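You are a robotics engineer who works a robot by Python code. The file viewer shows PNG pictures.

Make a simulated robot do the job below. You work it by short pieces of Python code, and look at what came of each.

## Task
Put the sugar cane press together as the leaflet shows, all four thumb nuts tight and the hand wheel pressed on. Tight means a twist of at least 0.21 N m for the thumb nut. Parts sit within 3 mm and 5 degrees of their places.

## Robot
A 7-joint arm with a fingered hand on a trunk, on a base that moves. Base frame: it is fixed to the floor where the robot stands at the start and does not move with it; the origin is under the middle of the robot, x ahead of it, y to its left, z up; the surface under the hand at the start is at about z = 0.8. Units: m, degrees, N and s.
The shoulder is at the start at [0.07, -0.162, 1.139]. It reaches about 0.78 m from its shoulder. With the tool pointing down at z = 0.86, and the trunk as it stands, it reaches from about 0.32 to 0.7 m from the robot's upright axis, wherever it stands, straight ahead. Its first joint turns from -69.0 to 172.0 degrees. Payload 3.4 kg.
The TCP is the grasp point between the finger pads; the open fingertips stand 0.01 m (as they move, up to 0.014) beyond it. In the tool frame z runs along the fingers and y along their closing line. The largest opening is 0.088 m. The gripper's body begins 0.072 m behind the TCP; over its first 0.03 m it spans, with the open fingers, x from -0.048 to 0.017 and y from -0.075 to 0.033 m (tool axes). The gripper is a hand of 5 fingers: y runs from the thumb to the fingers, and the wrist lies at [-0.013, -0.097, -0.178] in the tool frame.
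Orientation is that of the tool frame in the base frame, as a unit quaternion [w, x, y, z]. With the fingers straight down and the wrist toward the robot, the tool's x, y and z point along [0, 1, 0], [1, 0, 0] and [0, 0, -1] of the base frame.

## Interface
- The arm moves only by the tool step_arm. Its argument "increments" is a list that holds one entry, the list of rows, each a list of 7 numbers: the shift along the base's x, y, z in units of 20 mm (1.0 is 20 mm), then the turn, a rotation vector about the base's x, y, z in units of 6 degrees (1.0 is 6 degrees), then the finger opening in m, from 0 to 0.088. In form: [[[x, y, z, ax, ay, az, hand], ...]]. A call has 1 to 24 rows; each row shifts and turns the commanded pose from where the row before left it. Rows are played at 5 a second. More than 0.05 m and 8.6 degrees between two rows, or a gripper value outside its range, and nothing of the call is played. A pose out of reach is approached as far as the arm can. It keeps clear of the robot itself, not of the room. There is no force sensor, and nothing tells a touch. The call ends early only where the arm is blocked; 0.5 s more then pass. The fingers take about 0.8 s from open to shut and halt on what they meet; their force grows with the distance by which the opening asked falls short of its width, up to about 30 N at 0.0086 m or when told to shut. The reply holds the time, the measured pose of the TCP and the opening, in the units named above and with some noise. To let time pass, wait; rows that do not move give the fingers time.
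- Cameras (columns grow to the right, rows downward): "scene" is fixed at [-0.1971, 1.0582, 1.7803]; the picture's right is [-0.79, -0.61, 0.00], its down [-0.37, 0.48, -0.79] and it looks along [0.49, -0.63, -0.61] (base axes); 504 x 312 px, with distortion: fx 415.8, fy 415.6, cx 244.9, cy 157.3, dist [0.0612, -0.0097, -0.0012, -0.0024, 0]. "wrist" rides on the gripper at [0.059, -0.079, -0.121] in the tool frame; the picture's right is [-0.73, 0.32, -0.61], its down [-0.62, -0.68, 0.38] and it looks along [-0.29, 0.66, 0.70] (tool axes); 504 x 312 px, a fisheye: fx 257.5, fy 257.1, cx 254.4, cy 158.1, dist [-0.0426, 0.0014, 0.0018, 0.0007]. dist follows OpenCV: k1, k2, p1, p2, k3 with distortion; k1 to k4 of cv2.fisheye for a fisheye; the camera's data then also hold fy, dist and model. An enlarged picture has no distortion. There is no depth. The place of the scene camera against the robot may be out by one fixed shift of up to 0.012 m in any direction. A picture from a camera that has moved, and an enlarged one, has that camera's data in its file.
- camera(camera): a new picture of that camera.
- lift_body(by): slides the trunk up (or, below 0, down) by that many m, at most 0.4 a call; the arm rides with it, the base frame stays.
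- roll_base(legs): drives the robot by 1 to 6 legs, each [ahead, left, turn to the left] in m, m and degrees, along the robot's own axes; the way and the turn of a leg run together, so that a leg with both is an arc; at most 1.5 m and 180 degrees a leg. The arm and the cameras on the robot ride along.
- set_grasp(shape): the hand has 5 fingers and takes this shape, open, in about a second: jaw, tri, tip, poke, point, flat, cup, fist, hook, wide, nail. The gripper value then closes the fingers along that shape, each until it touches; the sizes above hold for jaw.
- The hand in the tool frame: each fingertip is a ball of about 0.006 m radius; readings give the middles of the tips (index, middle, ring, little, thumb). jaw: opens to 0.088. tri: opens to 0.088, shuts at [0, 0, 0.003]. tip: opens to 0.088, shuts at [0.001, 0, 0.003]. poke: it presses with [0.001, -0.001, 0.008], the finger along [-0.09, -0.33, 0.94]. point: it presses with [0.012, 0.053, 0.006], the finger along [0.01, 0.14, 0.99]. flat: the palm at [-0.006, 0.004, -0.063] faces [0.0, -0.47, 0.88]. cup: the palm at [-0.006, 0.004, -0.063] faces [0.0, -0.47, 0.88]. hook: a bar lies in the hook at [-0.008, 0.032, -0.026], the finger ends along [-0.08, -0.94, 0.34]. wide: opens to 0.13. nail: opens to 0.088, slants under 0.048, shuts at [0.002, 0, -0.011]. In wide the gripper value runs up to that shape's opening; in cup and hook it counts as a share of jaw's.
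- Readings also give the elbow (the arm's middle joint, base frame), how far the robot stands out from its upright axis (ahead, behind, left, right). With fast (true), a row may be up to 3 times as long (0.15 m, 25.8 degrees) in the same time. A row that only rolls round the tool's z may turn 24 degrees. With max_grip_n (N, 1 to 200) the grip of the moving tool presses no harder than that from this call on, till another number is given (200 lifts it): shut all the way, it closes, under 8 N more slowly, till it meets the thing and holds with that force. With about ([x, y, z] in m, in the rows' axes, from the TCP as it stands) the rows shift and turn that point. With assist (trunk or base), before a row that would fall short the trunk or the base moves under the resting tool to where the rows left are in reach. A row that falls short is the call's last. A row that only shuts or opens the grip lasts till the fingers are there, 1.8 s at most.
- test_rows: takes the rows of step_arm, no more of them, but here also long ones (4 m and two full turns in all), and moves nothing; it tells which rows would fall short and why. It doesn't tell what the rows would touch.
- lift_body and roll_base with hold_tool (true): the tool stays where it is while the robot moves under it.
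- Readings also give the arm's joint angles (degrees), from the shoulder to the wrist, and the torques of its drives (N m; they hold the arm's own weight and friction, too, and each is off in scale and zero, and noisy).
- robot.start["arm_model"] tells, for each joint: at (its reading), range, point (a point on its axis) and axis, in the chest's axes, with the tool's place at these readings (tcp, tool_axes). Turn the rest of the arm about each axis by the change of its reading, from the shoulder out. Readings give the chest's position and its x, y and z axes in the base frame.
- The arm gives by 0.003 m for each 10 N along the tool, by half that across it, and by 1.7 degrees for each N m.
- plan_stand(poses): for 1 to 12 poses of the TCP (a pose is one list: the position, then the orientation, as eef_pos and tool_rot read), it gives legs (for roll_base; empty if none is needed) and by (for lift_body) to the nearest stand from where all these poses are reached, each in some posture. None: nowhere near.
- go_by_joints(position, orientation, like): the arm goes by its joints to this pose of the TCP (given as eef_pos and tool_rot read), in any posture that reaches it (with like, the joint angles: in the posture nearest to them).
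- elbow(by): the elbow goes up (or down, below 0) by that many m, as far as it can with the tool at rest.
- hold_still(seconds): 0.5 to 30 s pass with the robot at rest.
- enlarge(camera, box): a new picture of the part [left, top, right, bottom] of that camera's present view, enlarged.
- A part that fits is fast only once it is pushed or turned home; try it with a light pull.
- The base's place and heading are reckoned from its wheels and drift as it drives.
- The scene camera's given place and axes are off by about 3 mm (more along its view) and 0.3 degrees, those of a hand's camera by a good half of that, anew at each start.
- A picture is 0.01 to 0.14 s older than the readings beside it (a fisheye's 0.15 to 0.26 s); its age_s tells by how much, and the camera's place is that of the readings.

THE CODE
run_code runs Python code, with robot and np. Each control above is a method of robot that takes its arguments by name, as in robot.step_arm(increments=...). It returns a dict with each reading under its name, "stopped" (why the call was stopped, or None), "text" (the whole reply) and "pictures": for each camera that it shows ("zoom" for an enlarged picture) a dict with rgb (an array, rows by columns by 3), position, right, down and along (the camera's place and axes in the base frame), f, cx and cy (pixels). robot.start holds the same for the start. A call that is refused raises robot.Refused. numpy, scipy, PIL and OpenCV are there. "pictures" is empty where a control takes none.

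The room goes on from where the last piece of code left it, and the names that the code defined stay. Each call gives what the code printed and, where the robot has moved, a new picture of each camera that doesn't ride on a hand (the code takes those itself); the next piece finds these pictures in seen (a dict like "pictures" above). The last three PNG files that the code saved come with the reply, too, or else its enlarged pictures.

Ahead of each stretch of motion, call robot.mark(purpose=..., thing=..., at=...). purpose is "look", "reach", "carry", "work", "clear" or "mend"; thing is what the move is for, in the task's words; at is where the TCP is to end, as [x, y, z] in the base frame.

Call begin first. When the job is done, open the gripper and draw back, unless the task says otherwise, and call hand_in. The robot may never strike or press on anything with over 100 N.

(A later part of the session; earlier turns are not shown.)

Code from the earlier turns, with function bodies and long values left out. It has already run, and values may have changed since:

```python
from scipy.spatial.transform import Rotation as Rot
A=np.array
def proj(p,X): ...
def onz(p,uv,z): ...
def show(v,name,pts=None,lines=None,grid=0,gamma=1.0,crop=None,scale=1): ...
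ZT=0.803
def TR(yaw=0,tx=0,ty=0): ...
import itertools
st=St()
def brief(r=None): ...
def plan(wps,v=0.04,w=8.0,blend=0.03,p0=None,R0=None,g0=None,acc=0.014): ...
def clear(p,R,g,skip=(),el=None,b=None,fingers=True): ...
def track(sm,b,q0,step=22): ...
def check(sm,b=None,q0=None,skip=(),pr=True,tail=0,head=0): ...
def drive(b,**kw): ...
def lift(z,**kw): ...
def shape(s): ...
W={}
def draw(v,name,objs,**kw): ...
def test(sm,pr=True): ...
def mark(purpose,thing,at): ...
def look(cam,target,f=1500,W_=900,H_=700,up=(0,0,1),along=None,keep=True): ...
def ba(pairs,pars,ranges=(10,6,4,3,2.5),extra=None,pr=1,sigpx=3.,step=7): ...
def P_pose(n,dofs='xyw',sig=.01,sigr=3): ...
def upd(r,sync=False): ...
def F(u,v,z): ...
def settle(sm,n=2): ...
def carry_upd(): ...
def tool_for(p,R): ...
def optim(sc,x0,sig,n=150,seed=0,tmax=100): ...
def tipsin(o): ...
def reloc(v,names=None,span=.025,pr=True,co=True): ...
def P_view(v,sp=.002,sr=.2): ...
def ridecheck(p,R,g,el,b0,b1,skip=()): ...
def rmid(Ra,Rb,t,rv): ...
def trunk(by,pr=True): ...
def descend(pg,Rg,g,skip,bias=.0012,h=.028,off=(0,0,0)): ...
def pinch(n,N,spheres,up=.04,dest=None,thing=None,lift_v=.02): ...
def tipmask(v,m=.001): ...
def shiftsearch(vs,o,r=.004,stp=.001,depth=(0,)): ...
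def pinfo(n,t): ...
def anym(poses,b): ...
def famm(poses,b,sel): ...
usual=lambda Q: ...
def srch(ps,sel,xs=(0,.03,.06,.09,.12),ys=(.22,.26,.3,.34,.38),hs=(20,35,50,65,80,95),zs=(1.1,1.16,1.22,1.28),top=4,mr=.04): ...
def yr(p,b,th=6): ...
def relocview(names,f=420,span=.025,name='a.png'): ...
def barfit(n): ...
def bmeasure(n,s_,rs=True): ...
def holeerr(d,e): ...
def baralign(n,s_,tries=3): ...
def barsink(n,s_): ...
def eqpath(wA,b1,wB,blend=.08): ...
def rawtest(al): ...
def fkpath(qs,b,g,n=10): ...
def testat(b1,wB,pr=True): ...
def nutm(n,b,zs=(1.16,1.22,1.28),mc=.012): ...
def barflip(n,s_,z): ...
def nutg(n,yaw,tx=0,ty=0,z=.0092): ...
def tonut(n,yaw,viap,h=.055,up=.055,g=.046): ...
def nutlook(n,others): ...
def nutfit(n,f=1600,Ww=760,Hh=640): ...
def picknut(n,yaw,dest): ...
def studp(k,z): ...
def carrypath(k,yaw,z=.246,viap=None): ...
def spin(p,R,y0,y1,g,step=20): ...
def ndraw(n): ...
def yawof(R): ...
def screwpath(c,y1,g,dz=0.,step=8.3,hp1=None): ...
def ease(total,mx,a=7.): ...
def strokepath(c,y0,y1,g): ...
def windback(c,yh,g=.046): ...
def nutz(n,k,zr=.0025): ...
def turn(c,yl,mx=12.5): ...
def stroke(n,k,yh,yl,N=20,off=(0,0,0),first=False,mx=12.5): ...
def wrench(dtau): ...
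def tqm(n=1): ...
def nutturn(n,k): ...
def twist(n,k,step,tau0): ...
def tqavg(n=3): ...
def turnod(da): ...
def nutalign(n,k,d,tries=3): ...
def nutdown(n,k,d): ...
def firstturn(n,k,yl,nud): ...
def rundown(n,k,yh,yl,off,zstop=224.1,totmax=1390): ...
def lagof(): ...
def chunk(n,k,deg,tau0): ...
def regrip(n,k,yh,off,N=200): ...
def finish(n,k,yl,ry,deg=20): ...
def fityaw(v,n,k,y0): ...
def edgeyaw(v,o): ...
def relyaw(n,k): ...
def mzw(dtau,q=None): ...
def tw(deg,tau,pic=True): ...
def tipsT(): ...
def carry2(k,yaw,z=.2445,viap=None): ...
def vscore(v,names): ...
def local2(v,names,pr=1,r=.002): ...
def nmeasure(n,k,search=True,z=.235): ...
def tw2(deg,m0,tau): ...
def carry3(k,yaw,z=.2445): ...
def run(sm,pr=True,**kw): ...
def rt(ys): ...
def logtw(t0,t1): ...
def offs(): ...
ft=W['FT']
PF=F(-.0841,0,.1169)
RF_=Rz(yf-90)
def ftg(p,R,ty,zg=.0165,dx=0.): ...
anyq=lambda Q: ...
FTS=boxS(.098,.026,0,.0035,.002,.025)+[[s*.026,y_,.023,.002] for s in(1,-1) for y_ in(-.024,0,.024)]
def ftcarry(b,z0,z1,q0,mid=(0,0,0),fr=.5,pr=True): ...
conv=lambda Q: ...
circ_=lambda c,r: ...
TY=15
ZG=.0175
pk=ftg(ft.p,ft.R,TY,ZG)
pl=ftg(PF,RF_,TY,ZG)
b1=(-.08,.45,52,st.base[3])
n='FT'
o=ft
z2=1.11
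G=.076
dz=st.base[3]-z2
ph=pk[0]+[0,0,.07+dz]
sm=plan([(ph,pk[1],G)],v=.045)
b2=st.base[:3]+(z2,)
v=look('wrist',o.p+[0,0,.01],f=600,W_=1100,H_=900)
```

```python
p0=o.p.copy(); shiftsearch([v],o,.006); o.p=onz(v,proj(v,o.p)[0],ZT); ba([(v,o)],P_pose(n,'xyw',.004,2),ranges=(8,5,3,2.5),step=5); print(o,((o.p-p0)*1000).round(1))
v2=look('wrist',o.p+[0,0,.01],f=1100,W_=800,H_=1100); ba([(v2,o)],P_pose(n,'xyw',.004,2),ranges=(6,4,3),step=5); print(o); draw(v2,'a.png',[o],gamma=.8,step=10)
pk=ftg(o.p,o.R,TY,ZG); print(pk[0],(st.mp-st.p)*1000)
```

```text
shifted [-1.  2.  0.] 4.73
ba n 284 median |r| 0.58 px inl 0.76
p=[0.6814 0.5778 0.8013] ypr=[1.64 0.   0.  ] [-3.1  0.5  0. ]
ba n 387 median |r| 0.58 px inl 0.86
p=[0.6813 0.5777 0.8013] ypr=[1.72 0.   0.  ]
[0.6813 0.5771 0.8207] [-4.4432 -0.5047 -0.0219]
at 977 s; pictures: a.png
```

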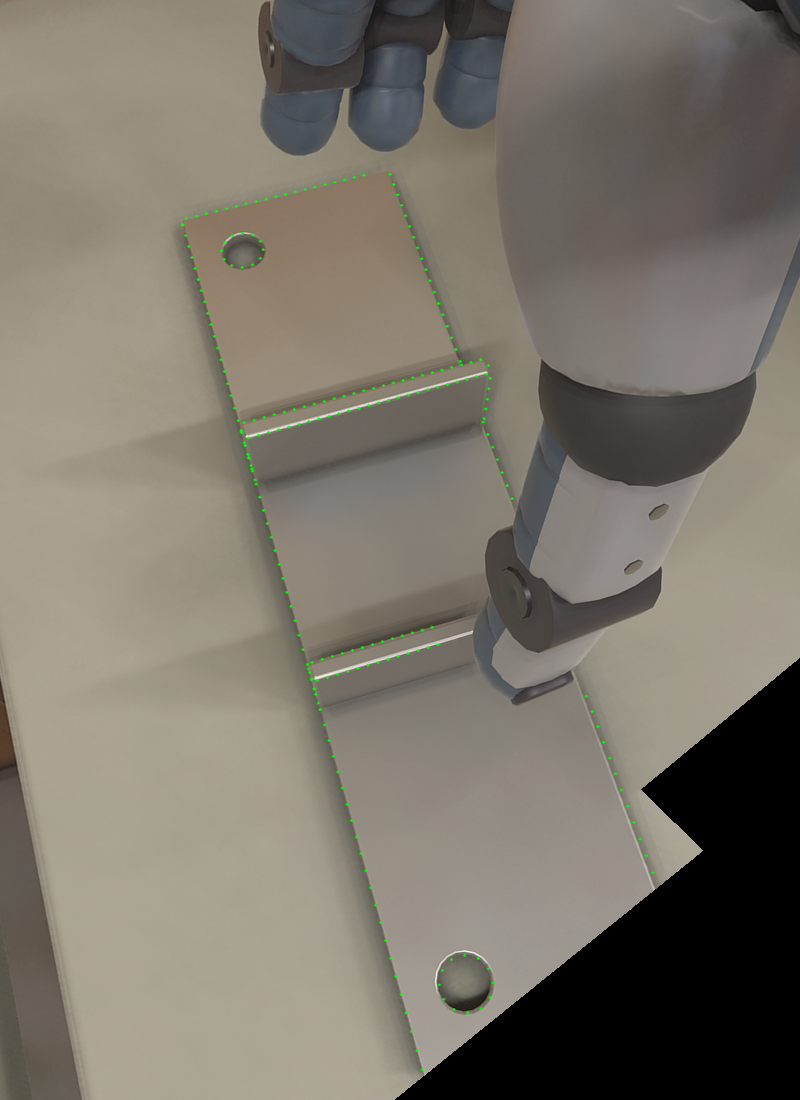

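```python
pk=ftg(o.p,o.R,TY,ZG,.003); bias_=(st.mp-st.p)*[.7,.7,0]
descend(pk[0]-bias_,pk[1],G,(n,'table'),bias=.0003,h=.03); upd(robot.hold_still(seconds=.5)); print(((st.mp-pk[0])*1000).round(1),tipsin(o).tolist())
v=look('wrist',o.p+[0,0,.01],f=800,W_=900,H_=900,keep=False); draw(v,'a.png',[o],gamma=.8,step=10)
```

```text
rows 6 margin 25.0 end q [ 50  60 -43  56  52 -52  51] clear [(0.084, 'leaflet', 33, 5), (0.085, 'leaflet', 33, 4), (0.086, 'leaflet', 33, 3)]
test(6 rows): every row is in reach
at grasp: err mm [-3.9 -1.6  0.6] q [  90.   64. -119.   58.   78.  -32.   67.] el [0.39 0.37 1.09]
[-1.  -1.4  0.4] [[42.8, 7.2, 18.6], [43.0, -6.8, 14.9], [44.2, -21.8, 13.3], [42.0, -37.2, 23.4], [-46.0, 2.5, 18.1]]
at 979 s; pictures: scene, a.png
```

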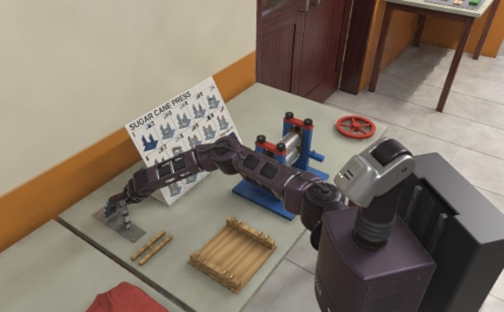

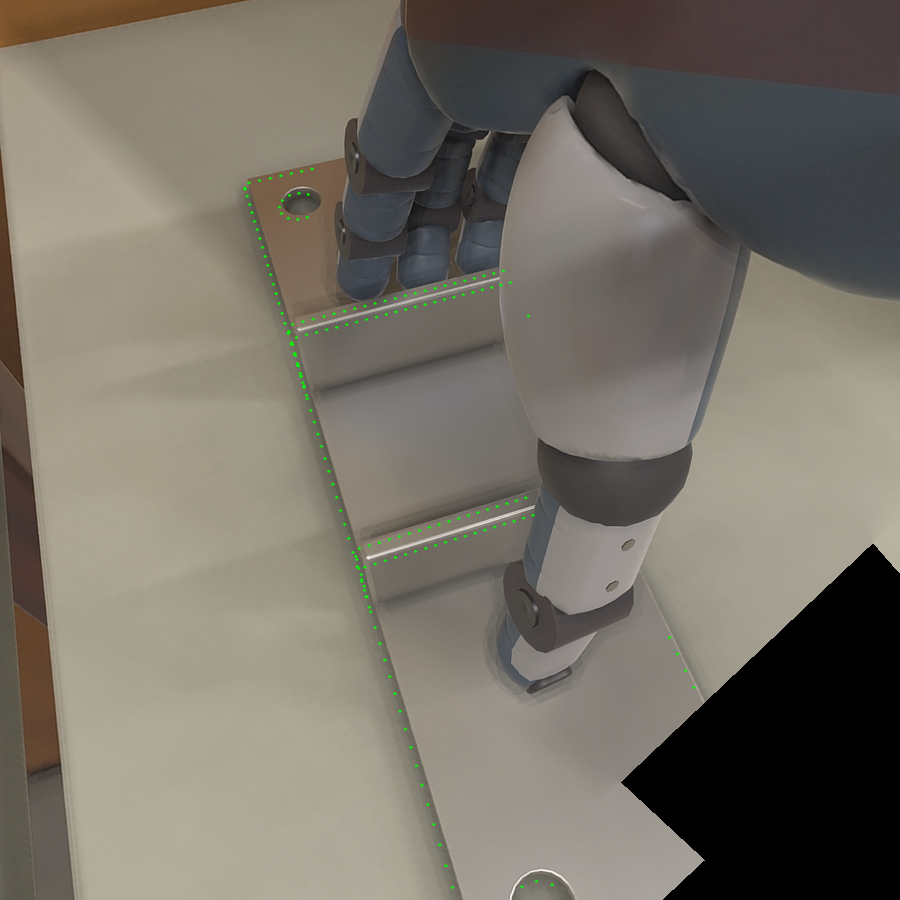

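```python
run([(st.p+[0.0005,.0005,-.002],st.R,G)],pr=False); tau0=tqm()
pinch(n,18,FTS,up=.022,dest=pl[0],thing='feed table',lift_v=.012); upd(robot.hold_still(seconds=.5)); carry_upd(); print(tipsin(o).tolist(),st.r['gripper_width'],wrench(tqm()-tau0)[0])
v=look('wrist',o.p+o.R@[-.01,0,.01],f=600,W_=900,H_=1000,keep=False); tipmask(v); draw(v,'a.png',[o],gamma=.8,step=10)
```

```text
in hand [-7.3912 -0.2559 16.2992] [165.1   0.1  90. ]
w 0.0479 [[33.5, 8.4, 16.1], [33.1, -5.9, 12.2], [-29.8, 3.8, 14.5]]
[[33.5, 8.4, 16.1], [33.1, -5.9, 12.2], [33.5, -19.7, 11.5], [28.6, -35.0, 19.1], [-29.8, 3.8, 14.5]] 0.0477 [-0.7752  0.568   2.1128]
at 982 s; pictures: scene, a.png
```

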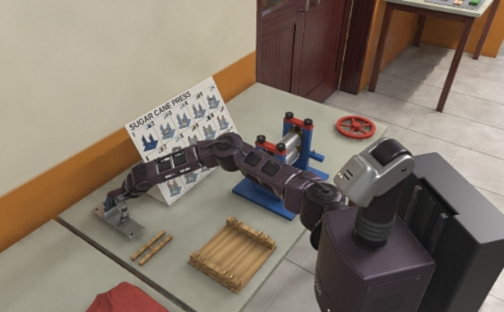

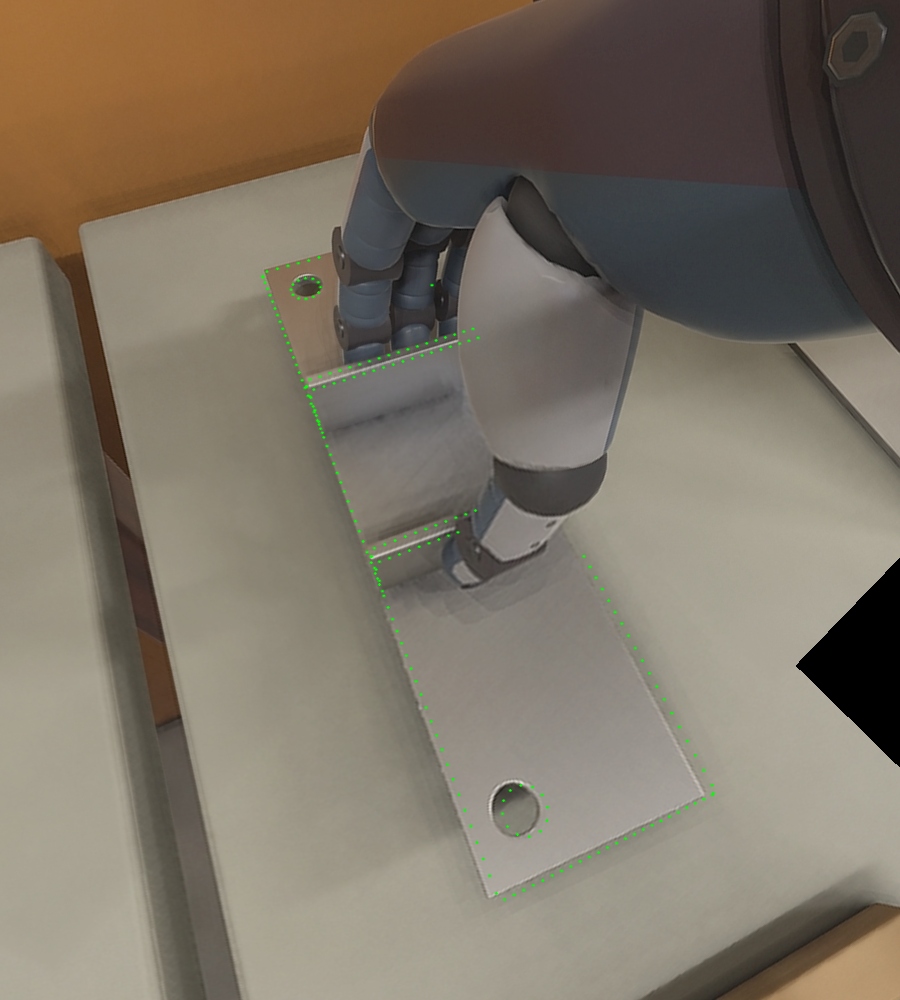

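```python
def ftfit(v,s=None,pr=True,rg=(12,8,5,3,2.5),sp=.002,sr=2):
    o=ft; ba([(v,o)]+([(s,o)] if s is not None else []),P_pose('FT','xyzrpw',sp,sr),ranges=rg,step=5,pr=pr)
    if st.hn: st.hp=(o.p-st.mp)@st.mR; st.hR=st.mR.T@o.R; st.held=np.c_[st.hp+st.hs[:,:3]@st.hR.T,st.hs[:,3]]; print('in hand',(st.hp*1000).round(1),Rot.from_matrix(st.hR).as_euler('xyz',degrees=True).round(1),o)
v=look('wrist',o.p+o.R@[-.01,0,.01],f=850,W_=900,H_=1200,keep=False); tipmask(v); ftfit(v,rg=(16,10,6,4,3)); draw(v,'a.png',[o],gamma=.8,step=10,scale=.8)
b2=(-.29,.48,45,1.26); print(ridecheck(st.p+[0,0,.0],st.R,.056,st.el,st.base,b2,('table',)))
```

```text
ba n 335 median |r| 0.44 px inl 0.92
in hand [-7.   0.6 16.3] [164.7   0.4  90.8] p=[0.6816 0.578  0.823 ] ypr=[ 0.73 -0.1  -0.27]
((0.08480953242155272, 'leaflet', 70, np.float64(0.185)), np.float64(0.091))
at 982 s; pictures: a.png
```

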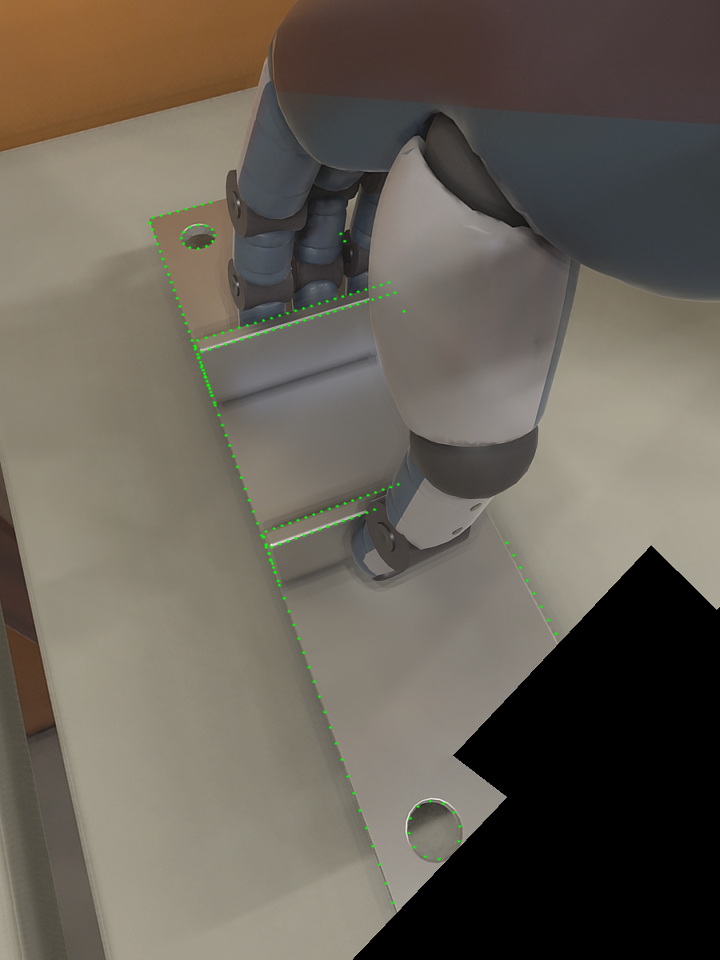

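```python
mark('carry','feed table',pl[0]); lift(b2[3]); st.g=0.; drive(b2); st.stand+=1; upd(robot.hold_still(seconds=.5),sync=True); carry_upd()
v=look('wrist',A([.37,.2,.88]),f=600,W_=1000,H_=800); draw(v,'a.png',[W['rack'],W['frame'],W['BAR1'],W['BAR2'],ft],gamma=.8,step=8); show(dict(v,rgb=st.pic['rgb']),'b.png',scale=2)
```

```text
t 985.1 p [0.6822 0.5796 0.9974] dp [0. 0. 0.] dr [0. 0. 0.] w 0.0476 q [  95   65 -121   60   78  -35   66] el [0.38 0.39 1.25] base [-0.087  0.447 53.014  1.259] 
t 987.5 p [0.4878 0.5041 0.9969] dp [0. 0. 0.] dr [0. 0. 0.] w 0.0476 q [  95   65 -121   60   78  -35   66] el [0.17 0.34 1.26] base [-0.292  0.479 44.914  1.258]
at 988 s; pictures: scene, a.png, b.png
```

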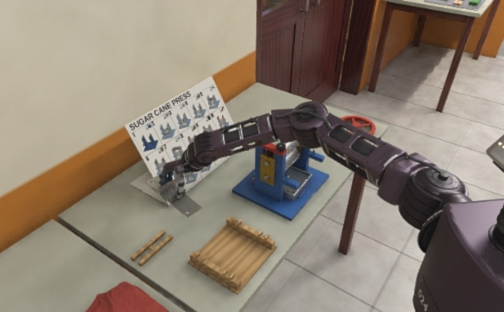

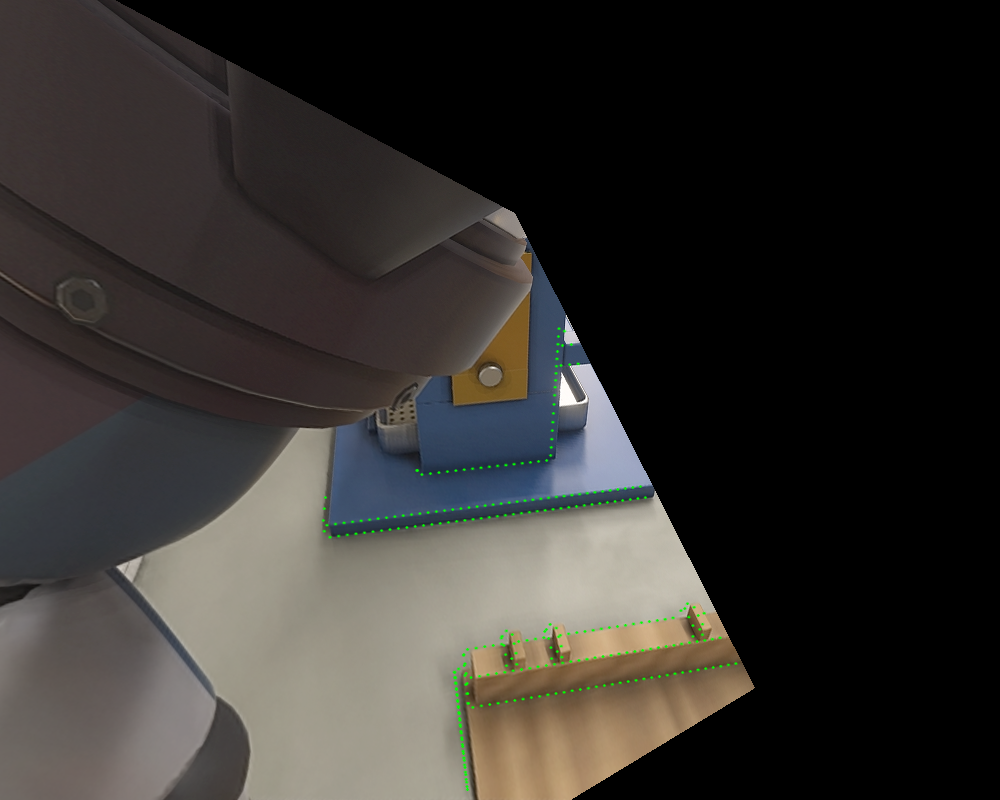

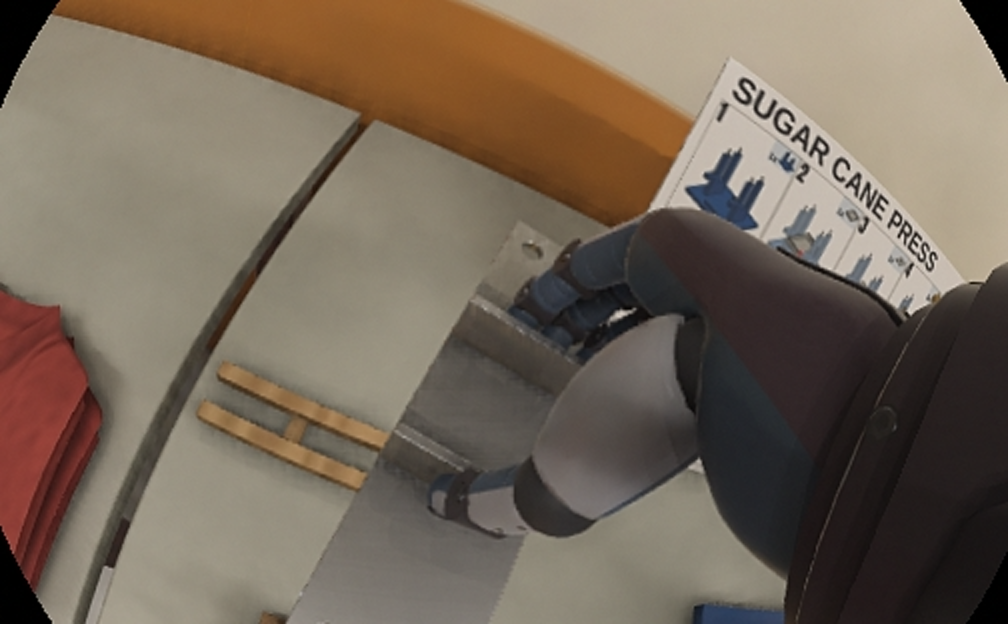

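```python
pre=tool_for(F(-.0841-.018,0,.1169+.038),RF_); fin=tool_for(PF,RF_)
print(clear(*pre,.056),clear(*fin,.056,('armL','armR','pinL','pinR')))
best=[]
for v1,v2,f1,f2 in itertools.product(((.30,.36,1.0),(.27,.38,1.0),(.33,.40,1.02)),((.235,.2,.99),(.22,.17,.99),(.25,.19,1.0)),(.25,.4),(.65,.8,.9)):
    wp=[(A(v1),rmid(st.R,pre[1],f1,[0,0,0]),0.),(A(v2),rmid(st.R,pre[1],f2,[0,0,0]),0.),(pre[0],pre[1],0.,.02)]
    sm=plan(wp,blend=.08,acc=.010); s2=plan([(fin[0],fin[1],0.)],p0=pre[0],R0=pre[1],g0=0.); m,qs,es=track(sm+s2,st.base,st.q)
    if qs is None: continue
    c=min(clear(p,R,.056,(),es[i],st.base) for i,(p,R,g) in enumerate(sm)); best.append((min(m,20)+min(c[0]-.03,0)*400-len(sm)*.2,round(m),round(float(c[0]),3),c[1],len(sm),v1,v2,f1,f2,wp))
best.sort(key=lambda a:-a[0])
for b_ in best[:5]: print(b_[:-1])
sm=plan(best[0][-1],blend=.08,acc=.010); s2=plan([(fin[0],fin[1],0.)],p0=pre[0],R0=pre[1],g0=0.); print(test(sm+s2))
```

```text
(0.022766307758727164, 'pinR', 74) (0.007154780172128498, 'postRF', 73)
(4.953102558846519, 21, 0.002, 'postLF', 19, (0.3, 0.36, 1.0), (0.25, 0.19, 1.0), 0.4, 0.8)
(3.8530206352428213, 18, 0.005, 'postLF', 19, (0.33, 0.4, 1.02), (0.235, 0.2, 0.99), 0.25, 0.8)
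(3.1994402861766376, 19, 0.001, 'postLF', 19, (0.33, 0.4, 1.02), (0.22, 0.17, 0.99), 0.25, 0.8)
(2.631787026988511, 21, -0.003, 'postLF', 21, (0.3, 0.36, 1.0), (0.25, 0.19, 1.0), 0.4, 0.65)
(2.541400272226624, 20, -0.003, 'postLF', 21, (0.3, 0.36, 1.0), (0.235, 0.2, 0.99), 0.4, 0.65)
test(23 rows): every row is in reach
True
at 988 s; pictures: scene
```

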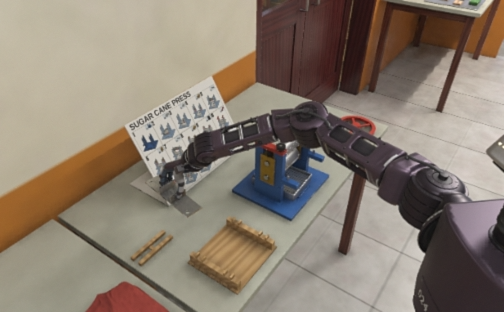

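```python
def mkp(x): return [(x[0:3],rmid(st.R,pre[1],x[3],x[8:11]),0.),(x[4:7],rmid(st.R,pre[1],x[7],x[11:14]),0.),(pre[0],pre[1],0.,.02)]
def scp(x):
    sm=plan(mkp(x),blend=.08,acc=.010); m,qs,es=track(sm+s2,st.base,st.q)
    if qs is None: return m*5-60
    cl=[clear(p,R,.056,(),es[i],st.base)[0] for i,(p,R,g) in enumerate(sm)]
    return min(m,16)+min(min(cl[:-4])-.04,0)*400+min(min(cl[-4:])-.022,0)*400-len(sm)*.25-(np.linalg.norm(x[8:11])+np.linalg.norm(x[11:14]))*.08
x0=A([.29,.37,1.02,.4,.23,.16,1.0,.9,0,0,0,0,0,0])
x,s_=optim(scp,x0,A([.025,.025,.025,.1,.02,.025,.02,.06,4,4,4,3,3,3]),260,0,70); print(s_,x.round(3))
sm=plan(mkp(x),blend=.08,acc=.010); check(sm); check(sm[:-4]); print(test(sm+s2))
```

```text
8.66977507076764 [ 0.247  0.366  0.99   0.491  0.205  0.189  1.022  0.841 14.971 11.822  2.71   5.749  0.04  -3.51 ]
rows 21 margin 16.2 end q [ 49 113 -96  94  56 -55 144] clear [(0.023, 'pinR', 74, 20), (0.025, 'pinR', 74, 19), (0.032, 'pinR', 74, 18)]
rows 17 margin 16.3 end q [ 44 121 -91 111  53 -56 150] clear [(0.04, 'postLF', 73, 10), (0.051, 'armL', 70, 9), (0.06, 'postLF', 73, 11)]
test(25 rows): every row is in reach
True
at 988 s; pictures: scene
```

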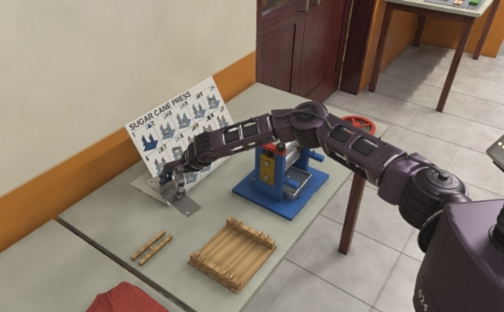

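```python
mark('carry','feed table',fin[0]); run(settle(sm,3)); carry_upd()
v=look('wrist',F(-.07,0,.125),f=560,W_=1000,H_=1100); tipmask(v); draw(v,'a.png',[W['frame'],ft],gamma=.8,step=9)
s=look('scene',F(-.08,0,.14),f=2300,W_=640,H_=520); draw(s,'b.png',[W['frame'],ft],gamma=.8,step=9,scale=1.5)
```

```text
t 993.5 p [0.2833 0.0985 0.9745] dp [-0.4 -0.7  0.7] dr [ 0.  -0.1  0.2] w 0.0476 q [  67  115 -104   95   52  -63  138] el [0.01 0.14 1.29] base [-0.293  0.477 45.014  1.258]
at 994 s; pictures: scene, a.png, b.png
```

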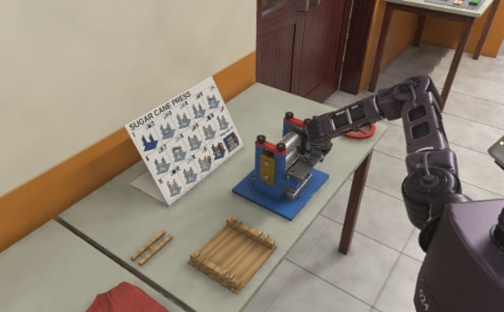

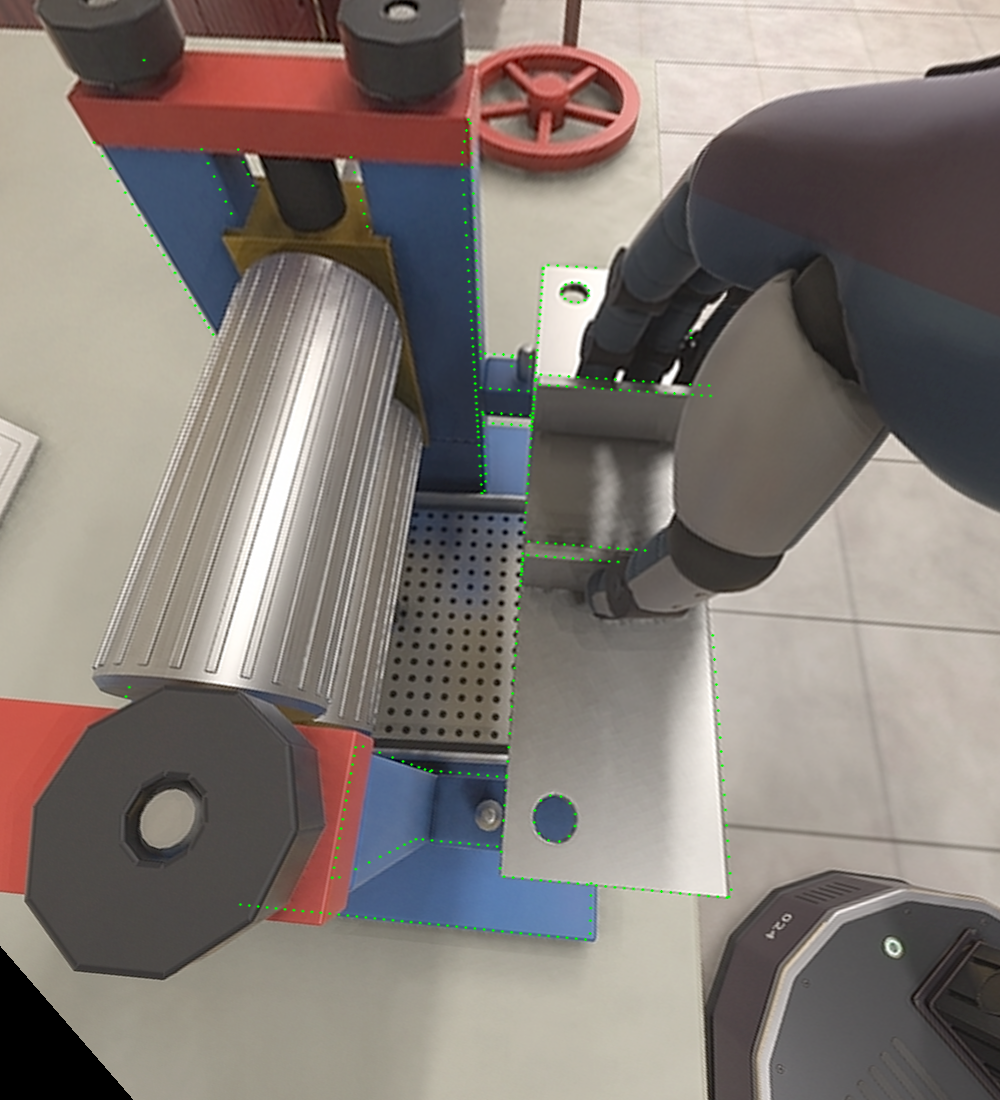

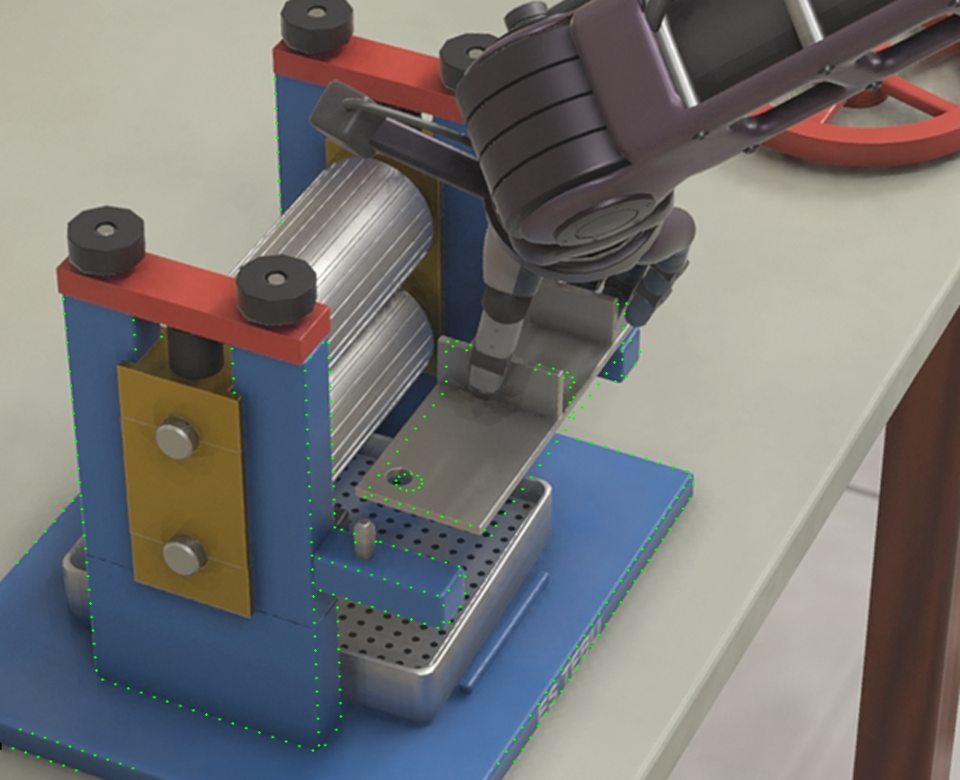

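```python
def ftinfo():
    Rf=W['frame'].R; hs=[(ft.p+ft.R@[s_*.0853,.0141,0]-F(-.070,-s_*.0851,.1169))@Rf*1000 for s_ in(1,-1)]
    print('hole R',hs[0].round(1),'hole L',hs[1].round(1),'ypr',Rot.from_matrix(ft.R@RF_.T).as_rotvec(degrees=True).round(2)); return hs
def ftmeas(rel_=False):
    carry_upd(); v=look('wrist',F(-.07,0,.125),f=620,W_=900,H_=1100); tipmask(v)
    if rel_:
        m0_=st.mp.copy(); reloc(v,['frame','BAR1','BAR2'],span=.008); carry_upd()
    else: local2(v,['frame','BAR1','BAR2'],pr=1,r=.0012)
    s=look('scene',F(-.08,0,.14),f=2300,W_=640,H_=520); ba([(s,W['frame'])],P_view(s,.001,.05),ranges=(5,3,2.5),pr=0)
    if not rel_: ft.p=ft.p+v['nudge'][:3]
    ba([(v,ft),(s,ft)],P_pose('FT','xyzrpw',.002,1.5),ranges=(8,5,3,2.5),step=5,pr=1); st.v,st.s=v,s
    draw(v,'a.png',[W['frame'],ft],gamma=.8,step=9); draw(s,'b.png',[W['frame'],ft],gamma=.8,step=9,scale=1.5); return ftinfo()
hs=ftmeas(True); print((st.mp-st.p)*1000,((ft.p-st.mp)@st.mR*1000).round(1),st.hp*1000)
```

```text
ba n 510 median |r| 0.76 px inl 0.80
reloc shift mm [ 2.6 -1.6  0. ] deg 0.09
ba n 395 median |r| 0.69 px inl 0.88
hole R [-15.6  -2.6  38.3] hole L [-16.1  -2.2  38.1] ypr [-0.07  0.56  0.19]
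[-0.4468 -0.6514  0.7317] [-7.   0.6 16.7] [-6.9886  0.6103 16.3133]
at 994 s; pictures: a.png, b.png
```

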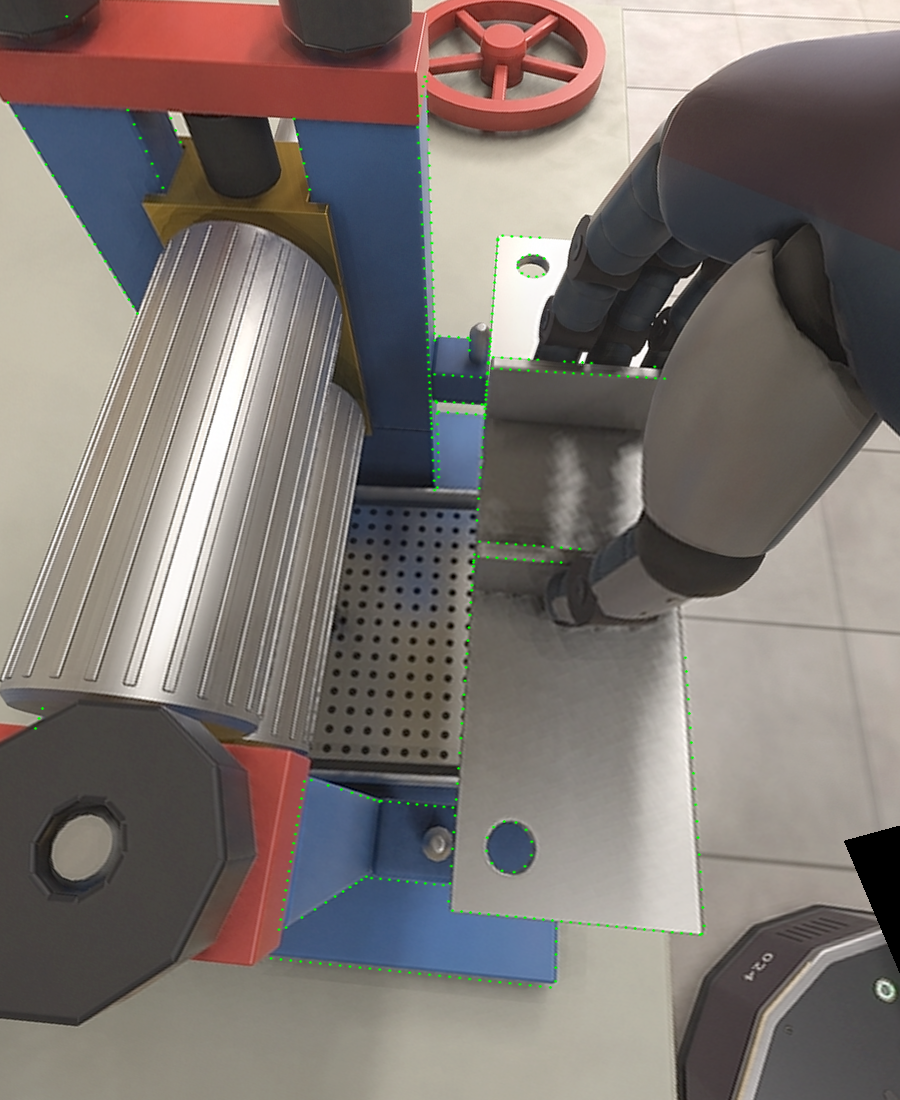

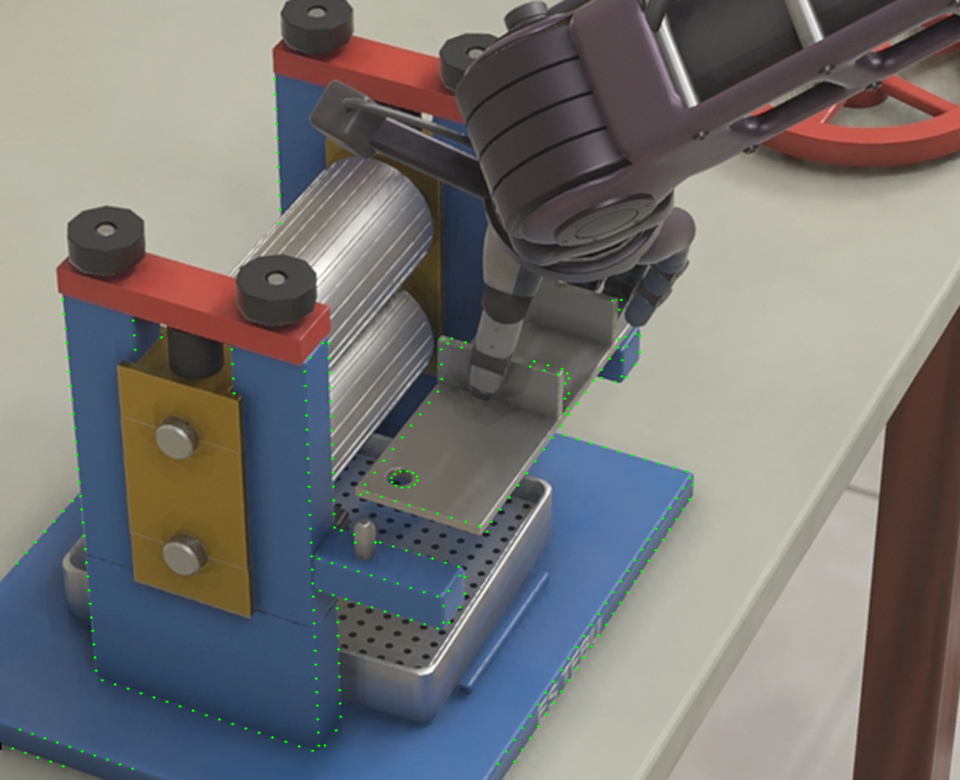

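```python
def ftmove(h,gain=1.,rot=.8):
    M=Rot.from_rotvec(Rot.from_matrix(RF_@ft.R.T).as_rotvec()*rot).as_matrix(); d=(PF+[0,0,h]-ft.p)*[gain,gain,1]; cam_n=st.v.get('nudge',np.zeros(6))[:3]
    tp=st.mp+cam_n; dp=ft.p+d+M@(tp-ft.p)-tp; p1=st.p+dp; R1=M@st.R
    sm=plan([(st.p+dp*[.9,.9,.45],R1,0.),(p1,R1,0.,.008)],blend=.008,v=.012,w=4) if np.linalg.norm(dp)>.008 else [(p1,R1,0.)]
    run(settle(sm,3),pr=False)
st.hp=(ft.p-st.mp)@st.mR; st.hR=st.mR.T@ft.R
ftmove(.0198); hs=ftmeas()
```

```text
[(np.float32(7.78), [-1.3, 1.4, -0.3])]
ba n 439 median |r| 0.67 px inl 0.79
hole R [-1.2  1.8 19.7] hole L [-0.8  2.2 19.4] ypr [-0.09 -0.63 -0.13]
at 995 s; pictures: scene, a.png, b.png
```

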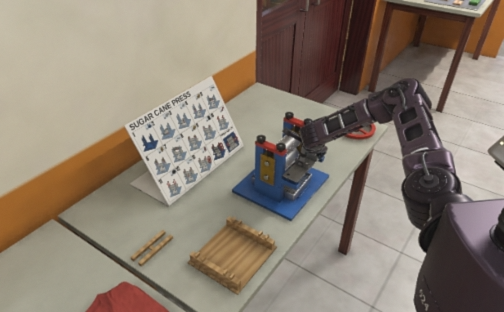

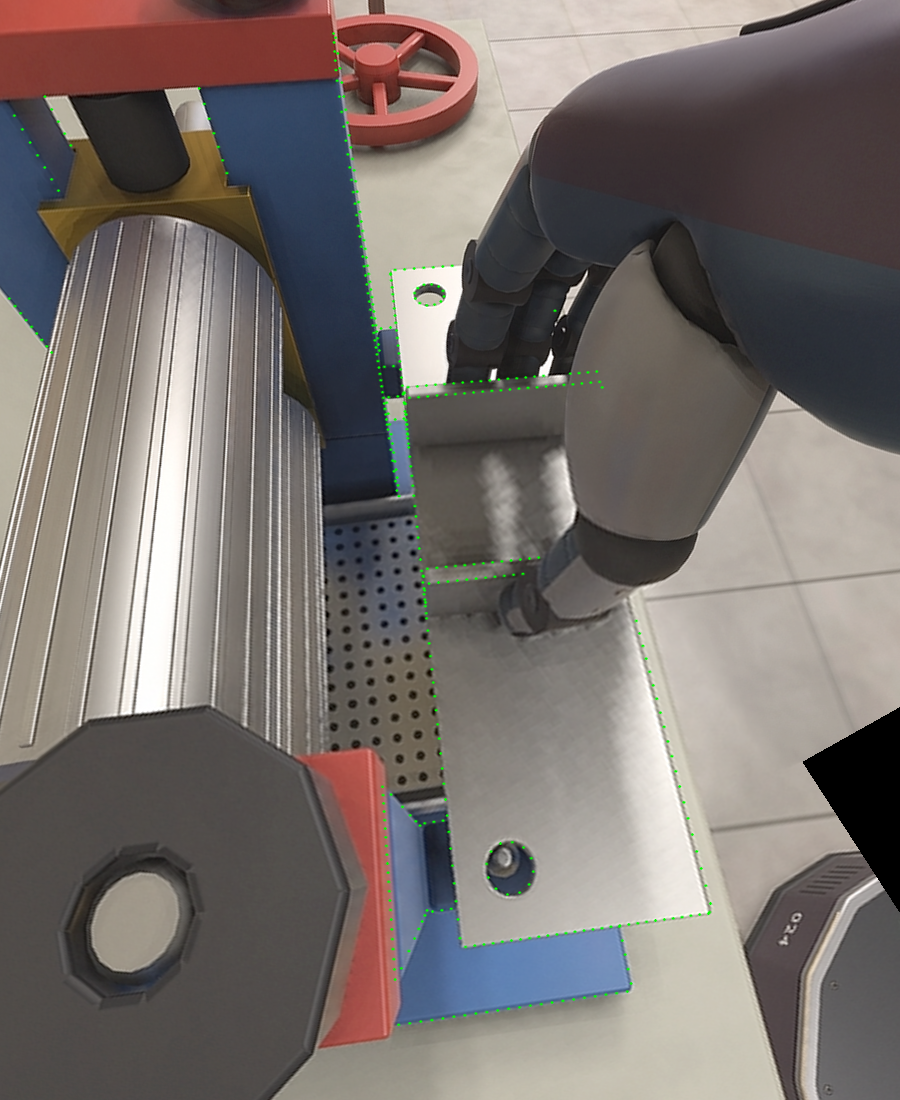

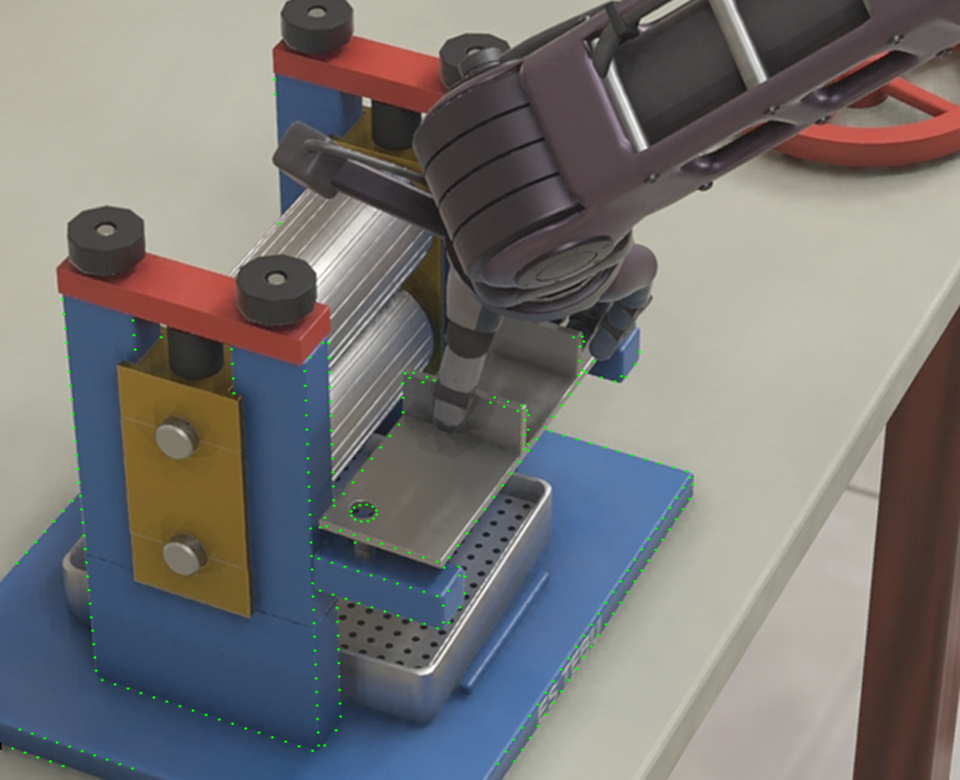

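```python
ftmove(.0178,gain=.8,rot=.3); hs=ftmeas()
```

```text
[(np.float32(7.68), [-1.4, 1.3, -0.2])]
ba n 436 median |r| 0.64 px inl 0.81
hole R [ 0.1 -0.3 18.2] hole L [ 0.7  0.1 18. ] ypr [-0.06 -0.76 -0.19]
at 996 s; pictures: scene, a.png, b.png
```

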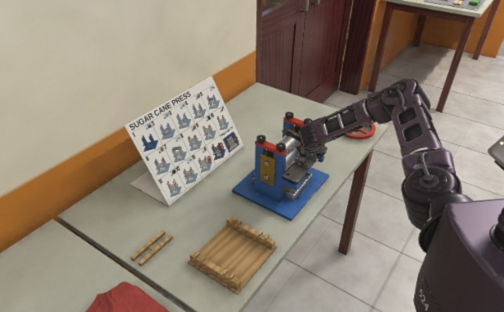

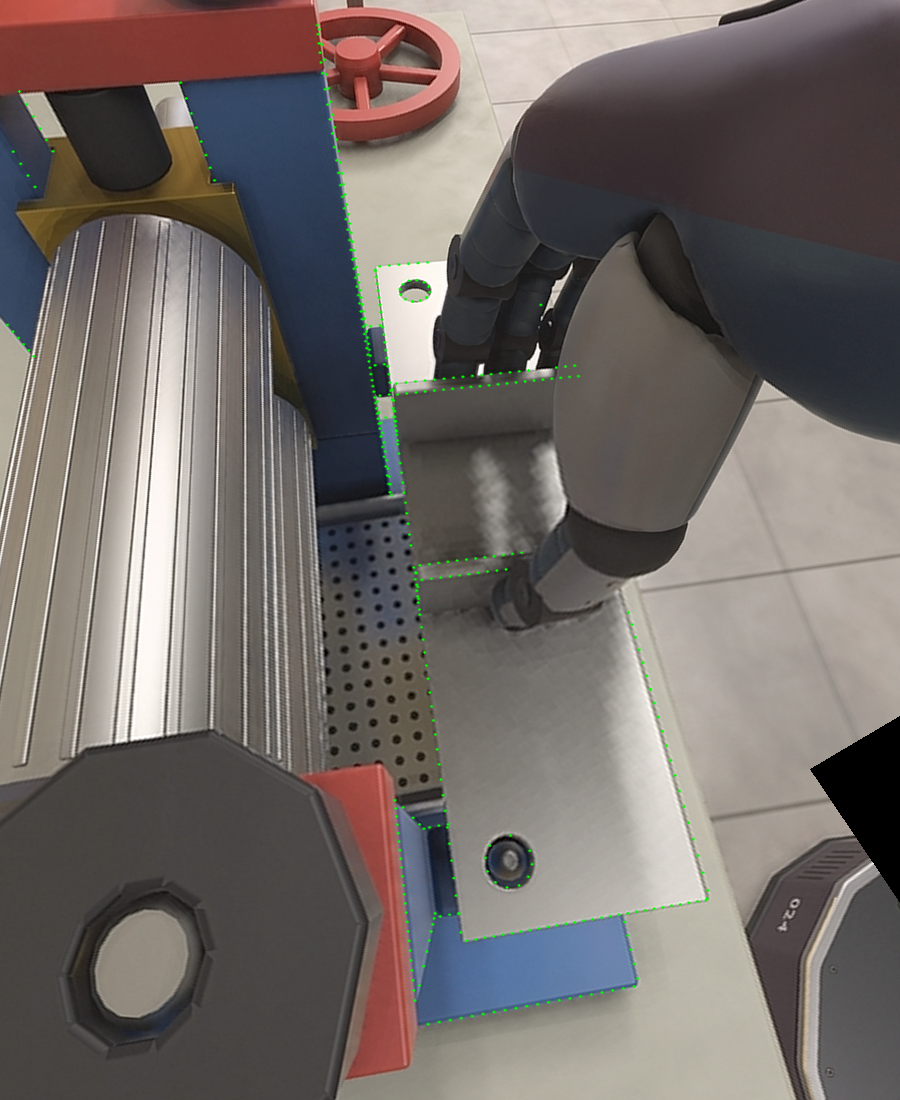

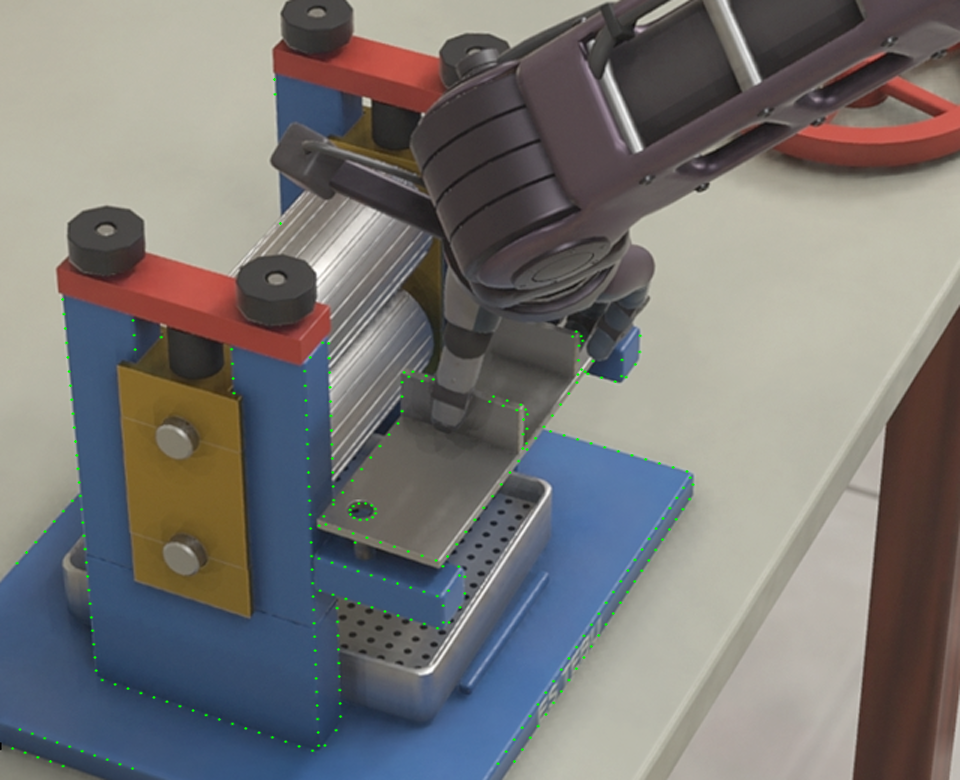

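```python
trunk(-.0178); upd(robot.hold_still(seconds=.5)); hs=ftmeas(); print((st.mp-st.p)*1000)
```

```text
trunk -0.0178 got [ -0.51   0.66 -17.17] [ 0.09  0.15 -0.09] t 997.1 w 0.0476 
[(np.float32(7.75), [-0.7, 0.6, -0.6])]
ba n 438 median |r| 0.66 px inl 0.86
hole R [ 0.4 -0.2  0.7] hole L [0.5 0.2 0.7] ypr [ 0.03 -0.37 -0.01]
[-1.2368 -0.5145  1.6741]
at 998 s; pictures: scene, a.png, b.png
```

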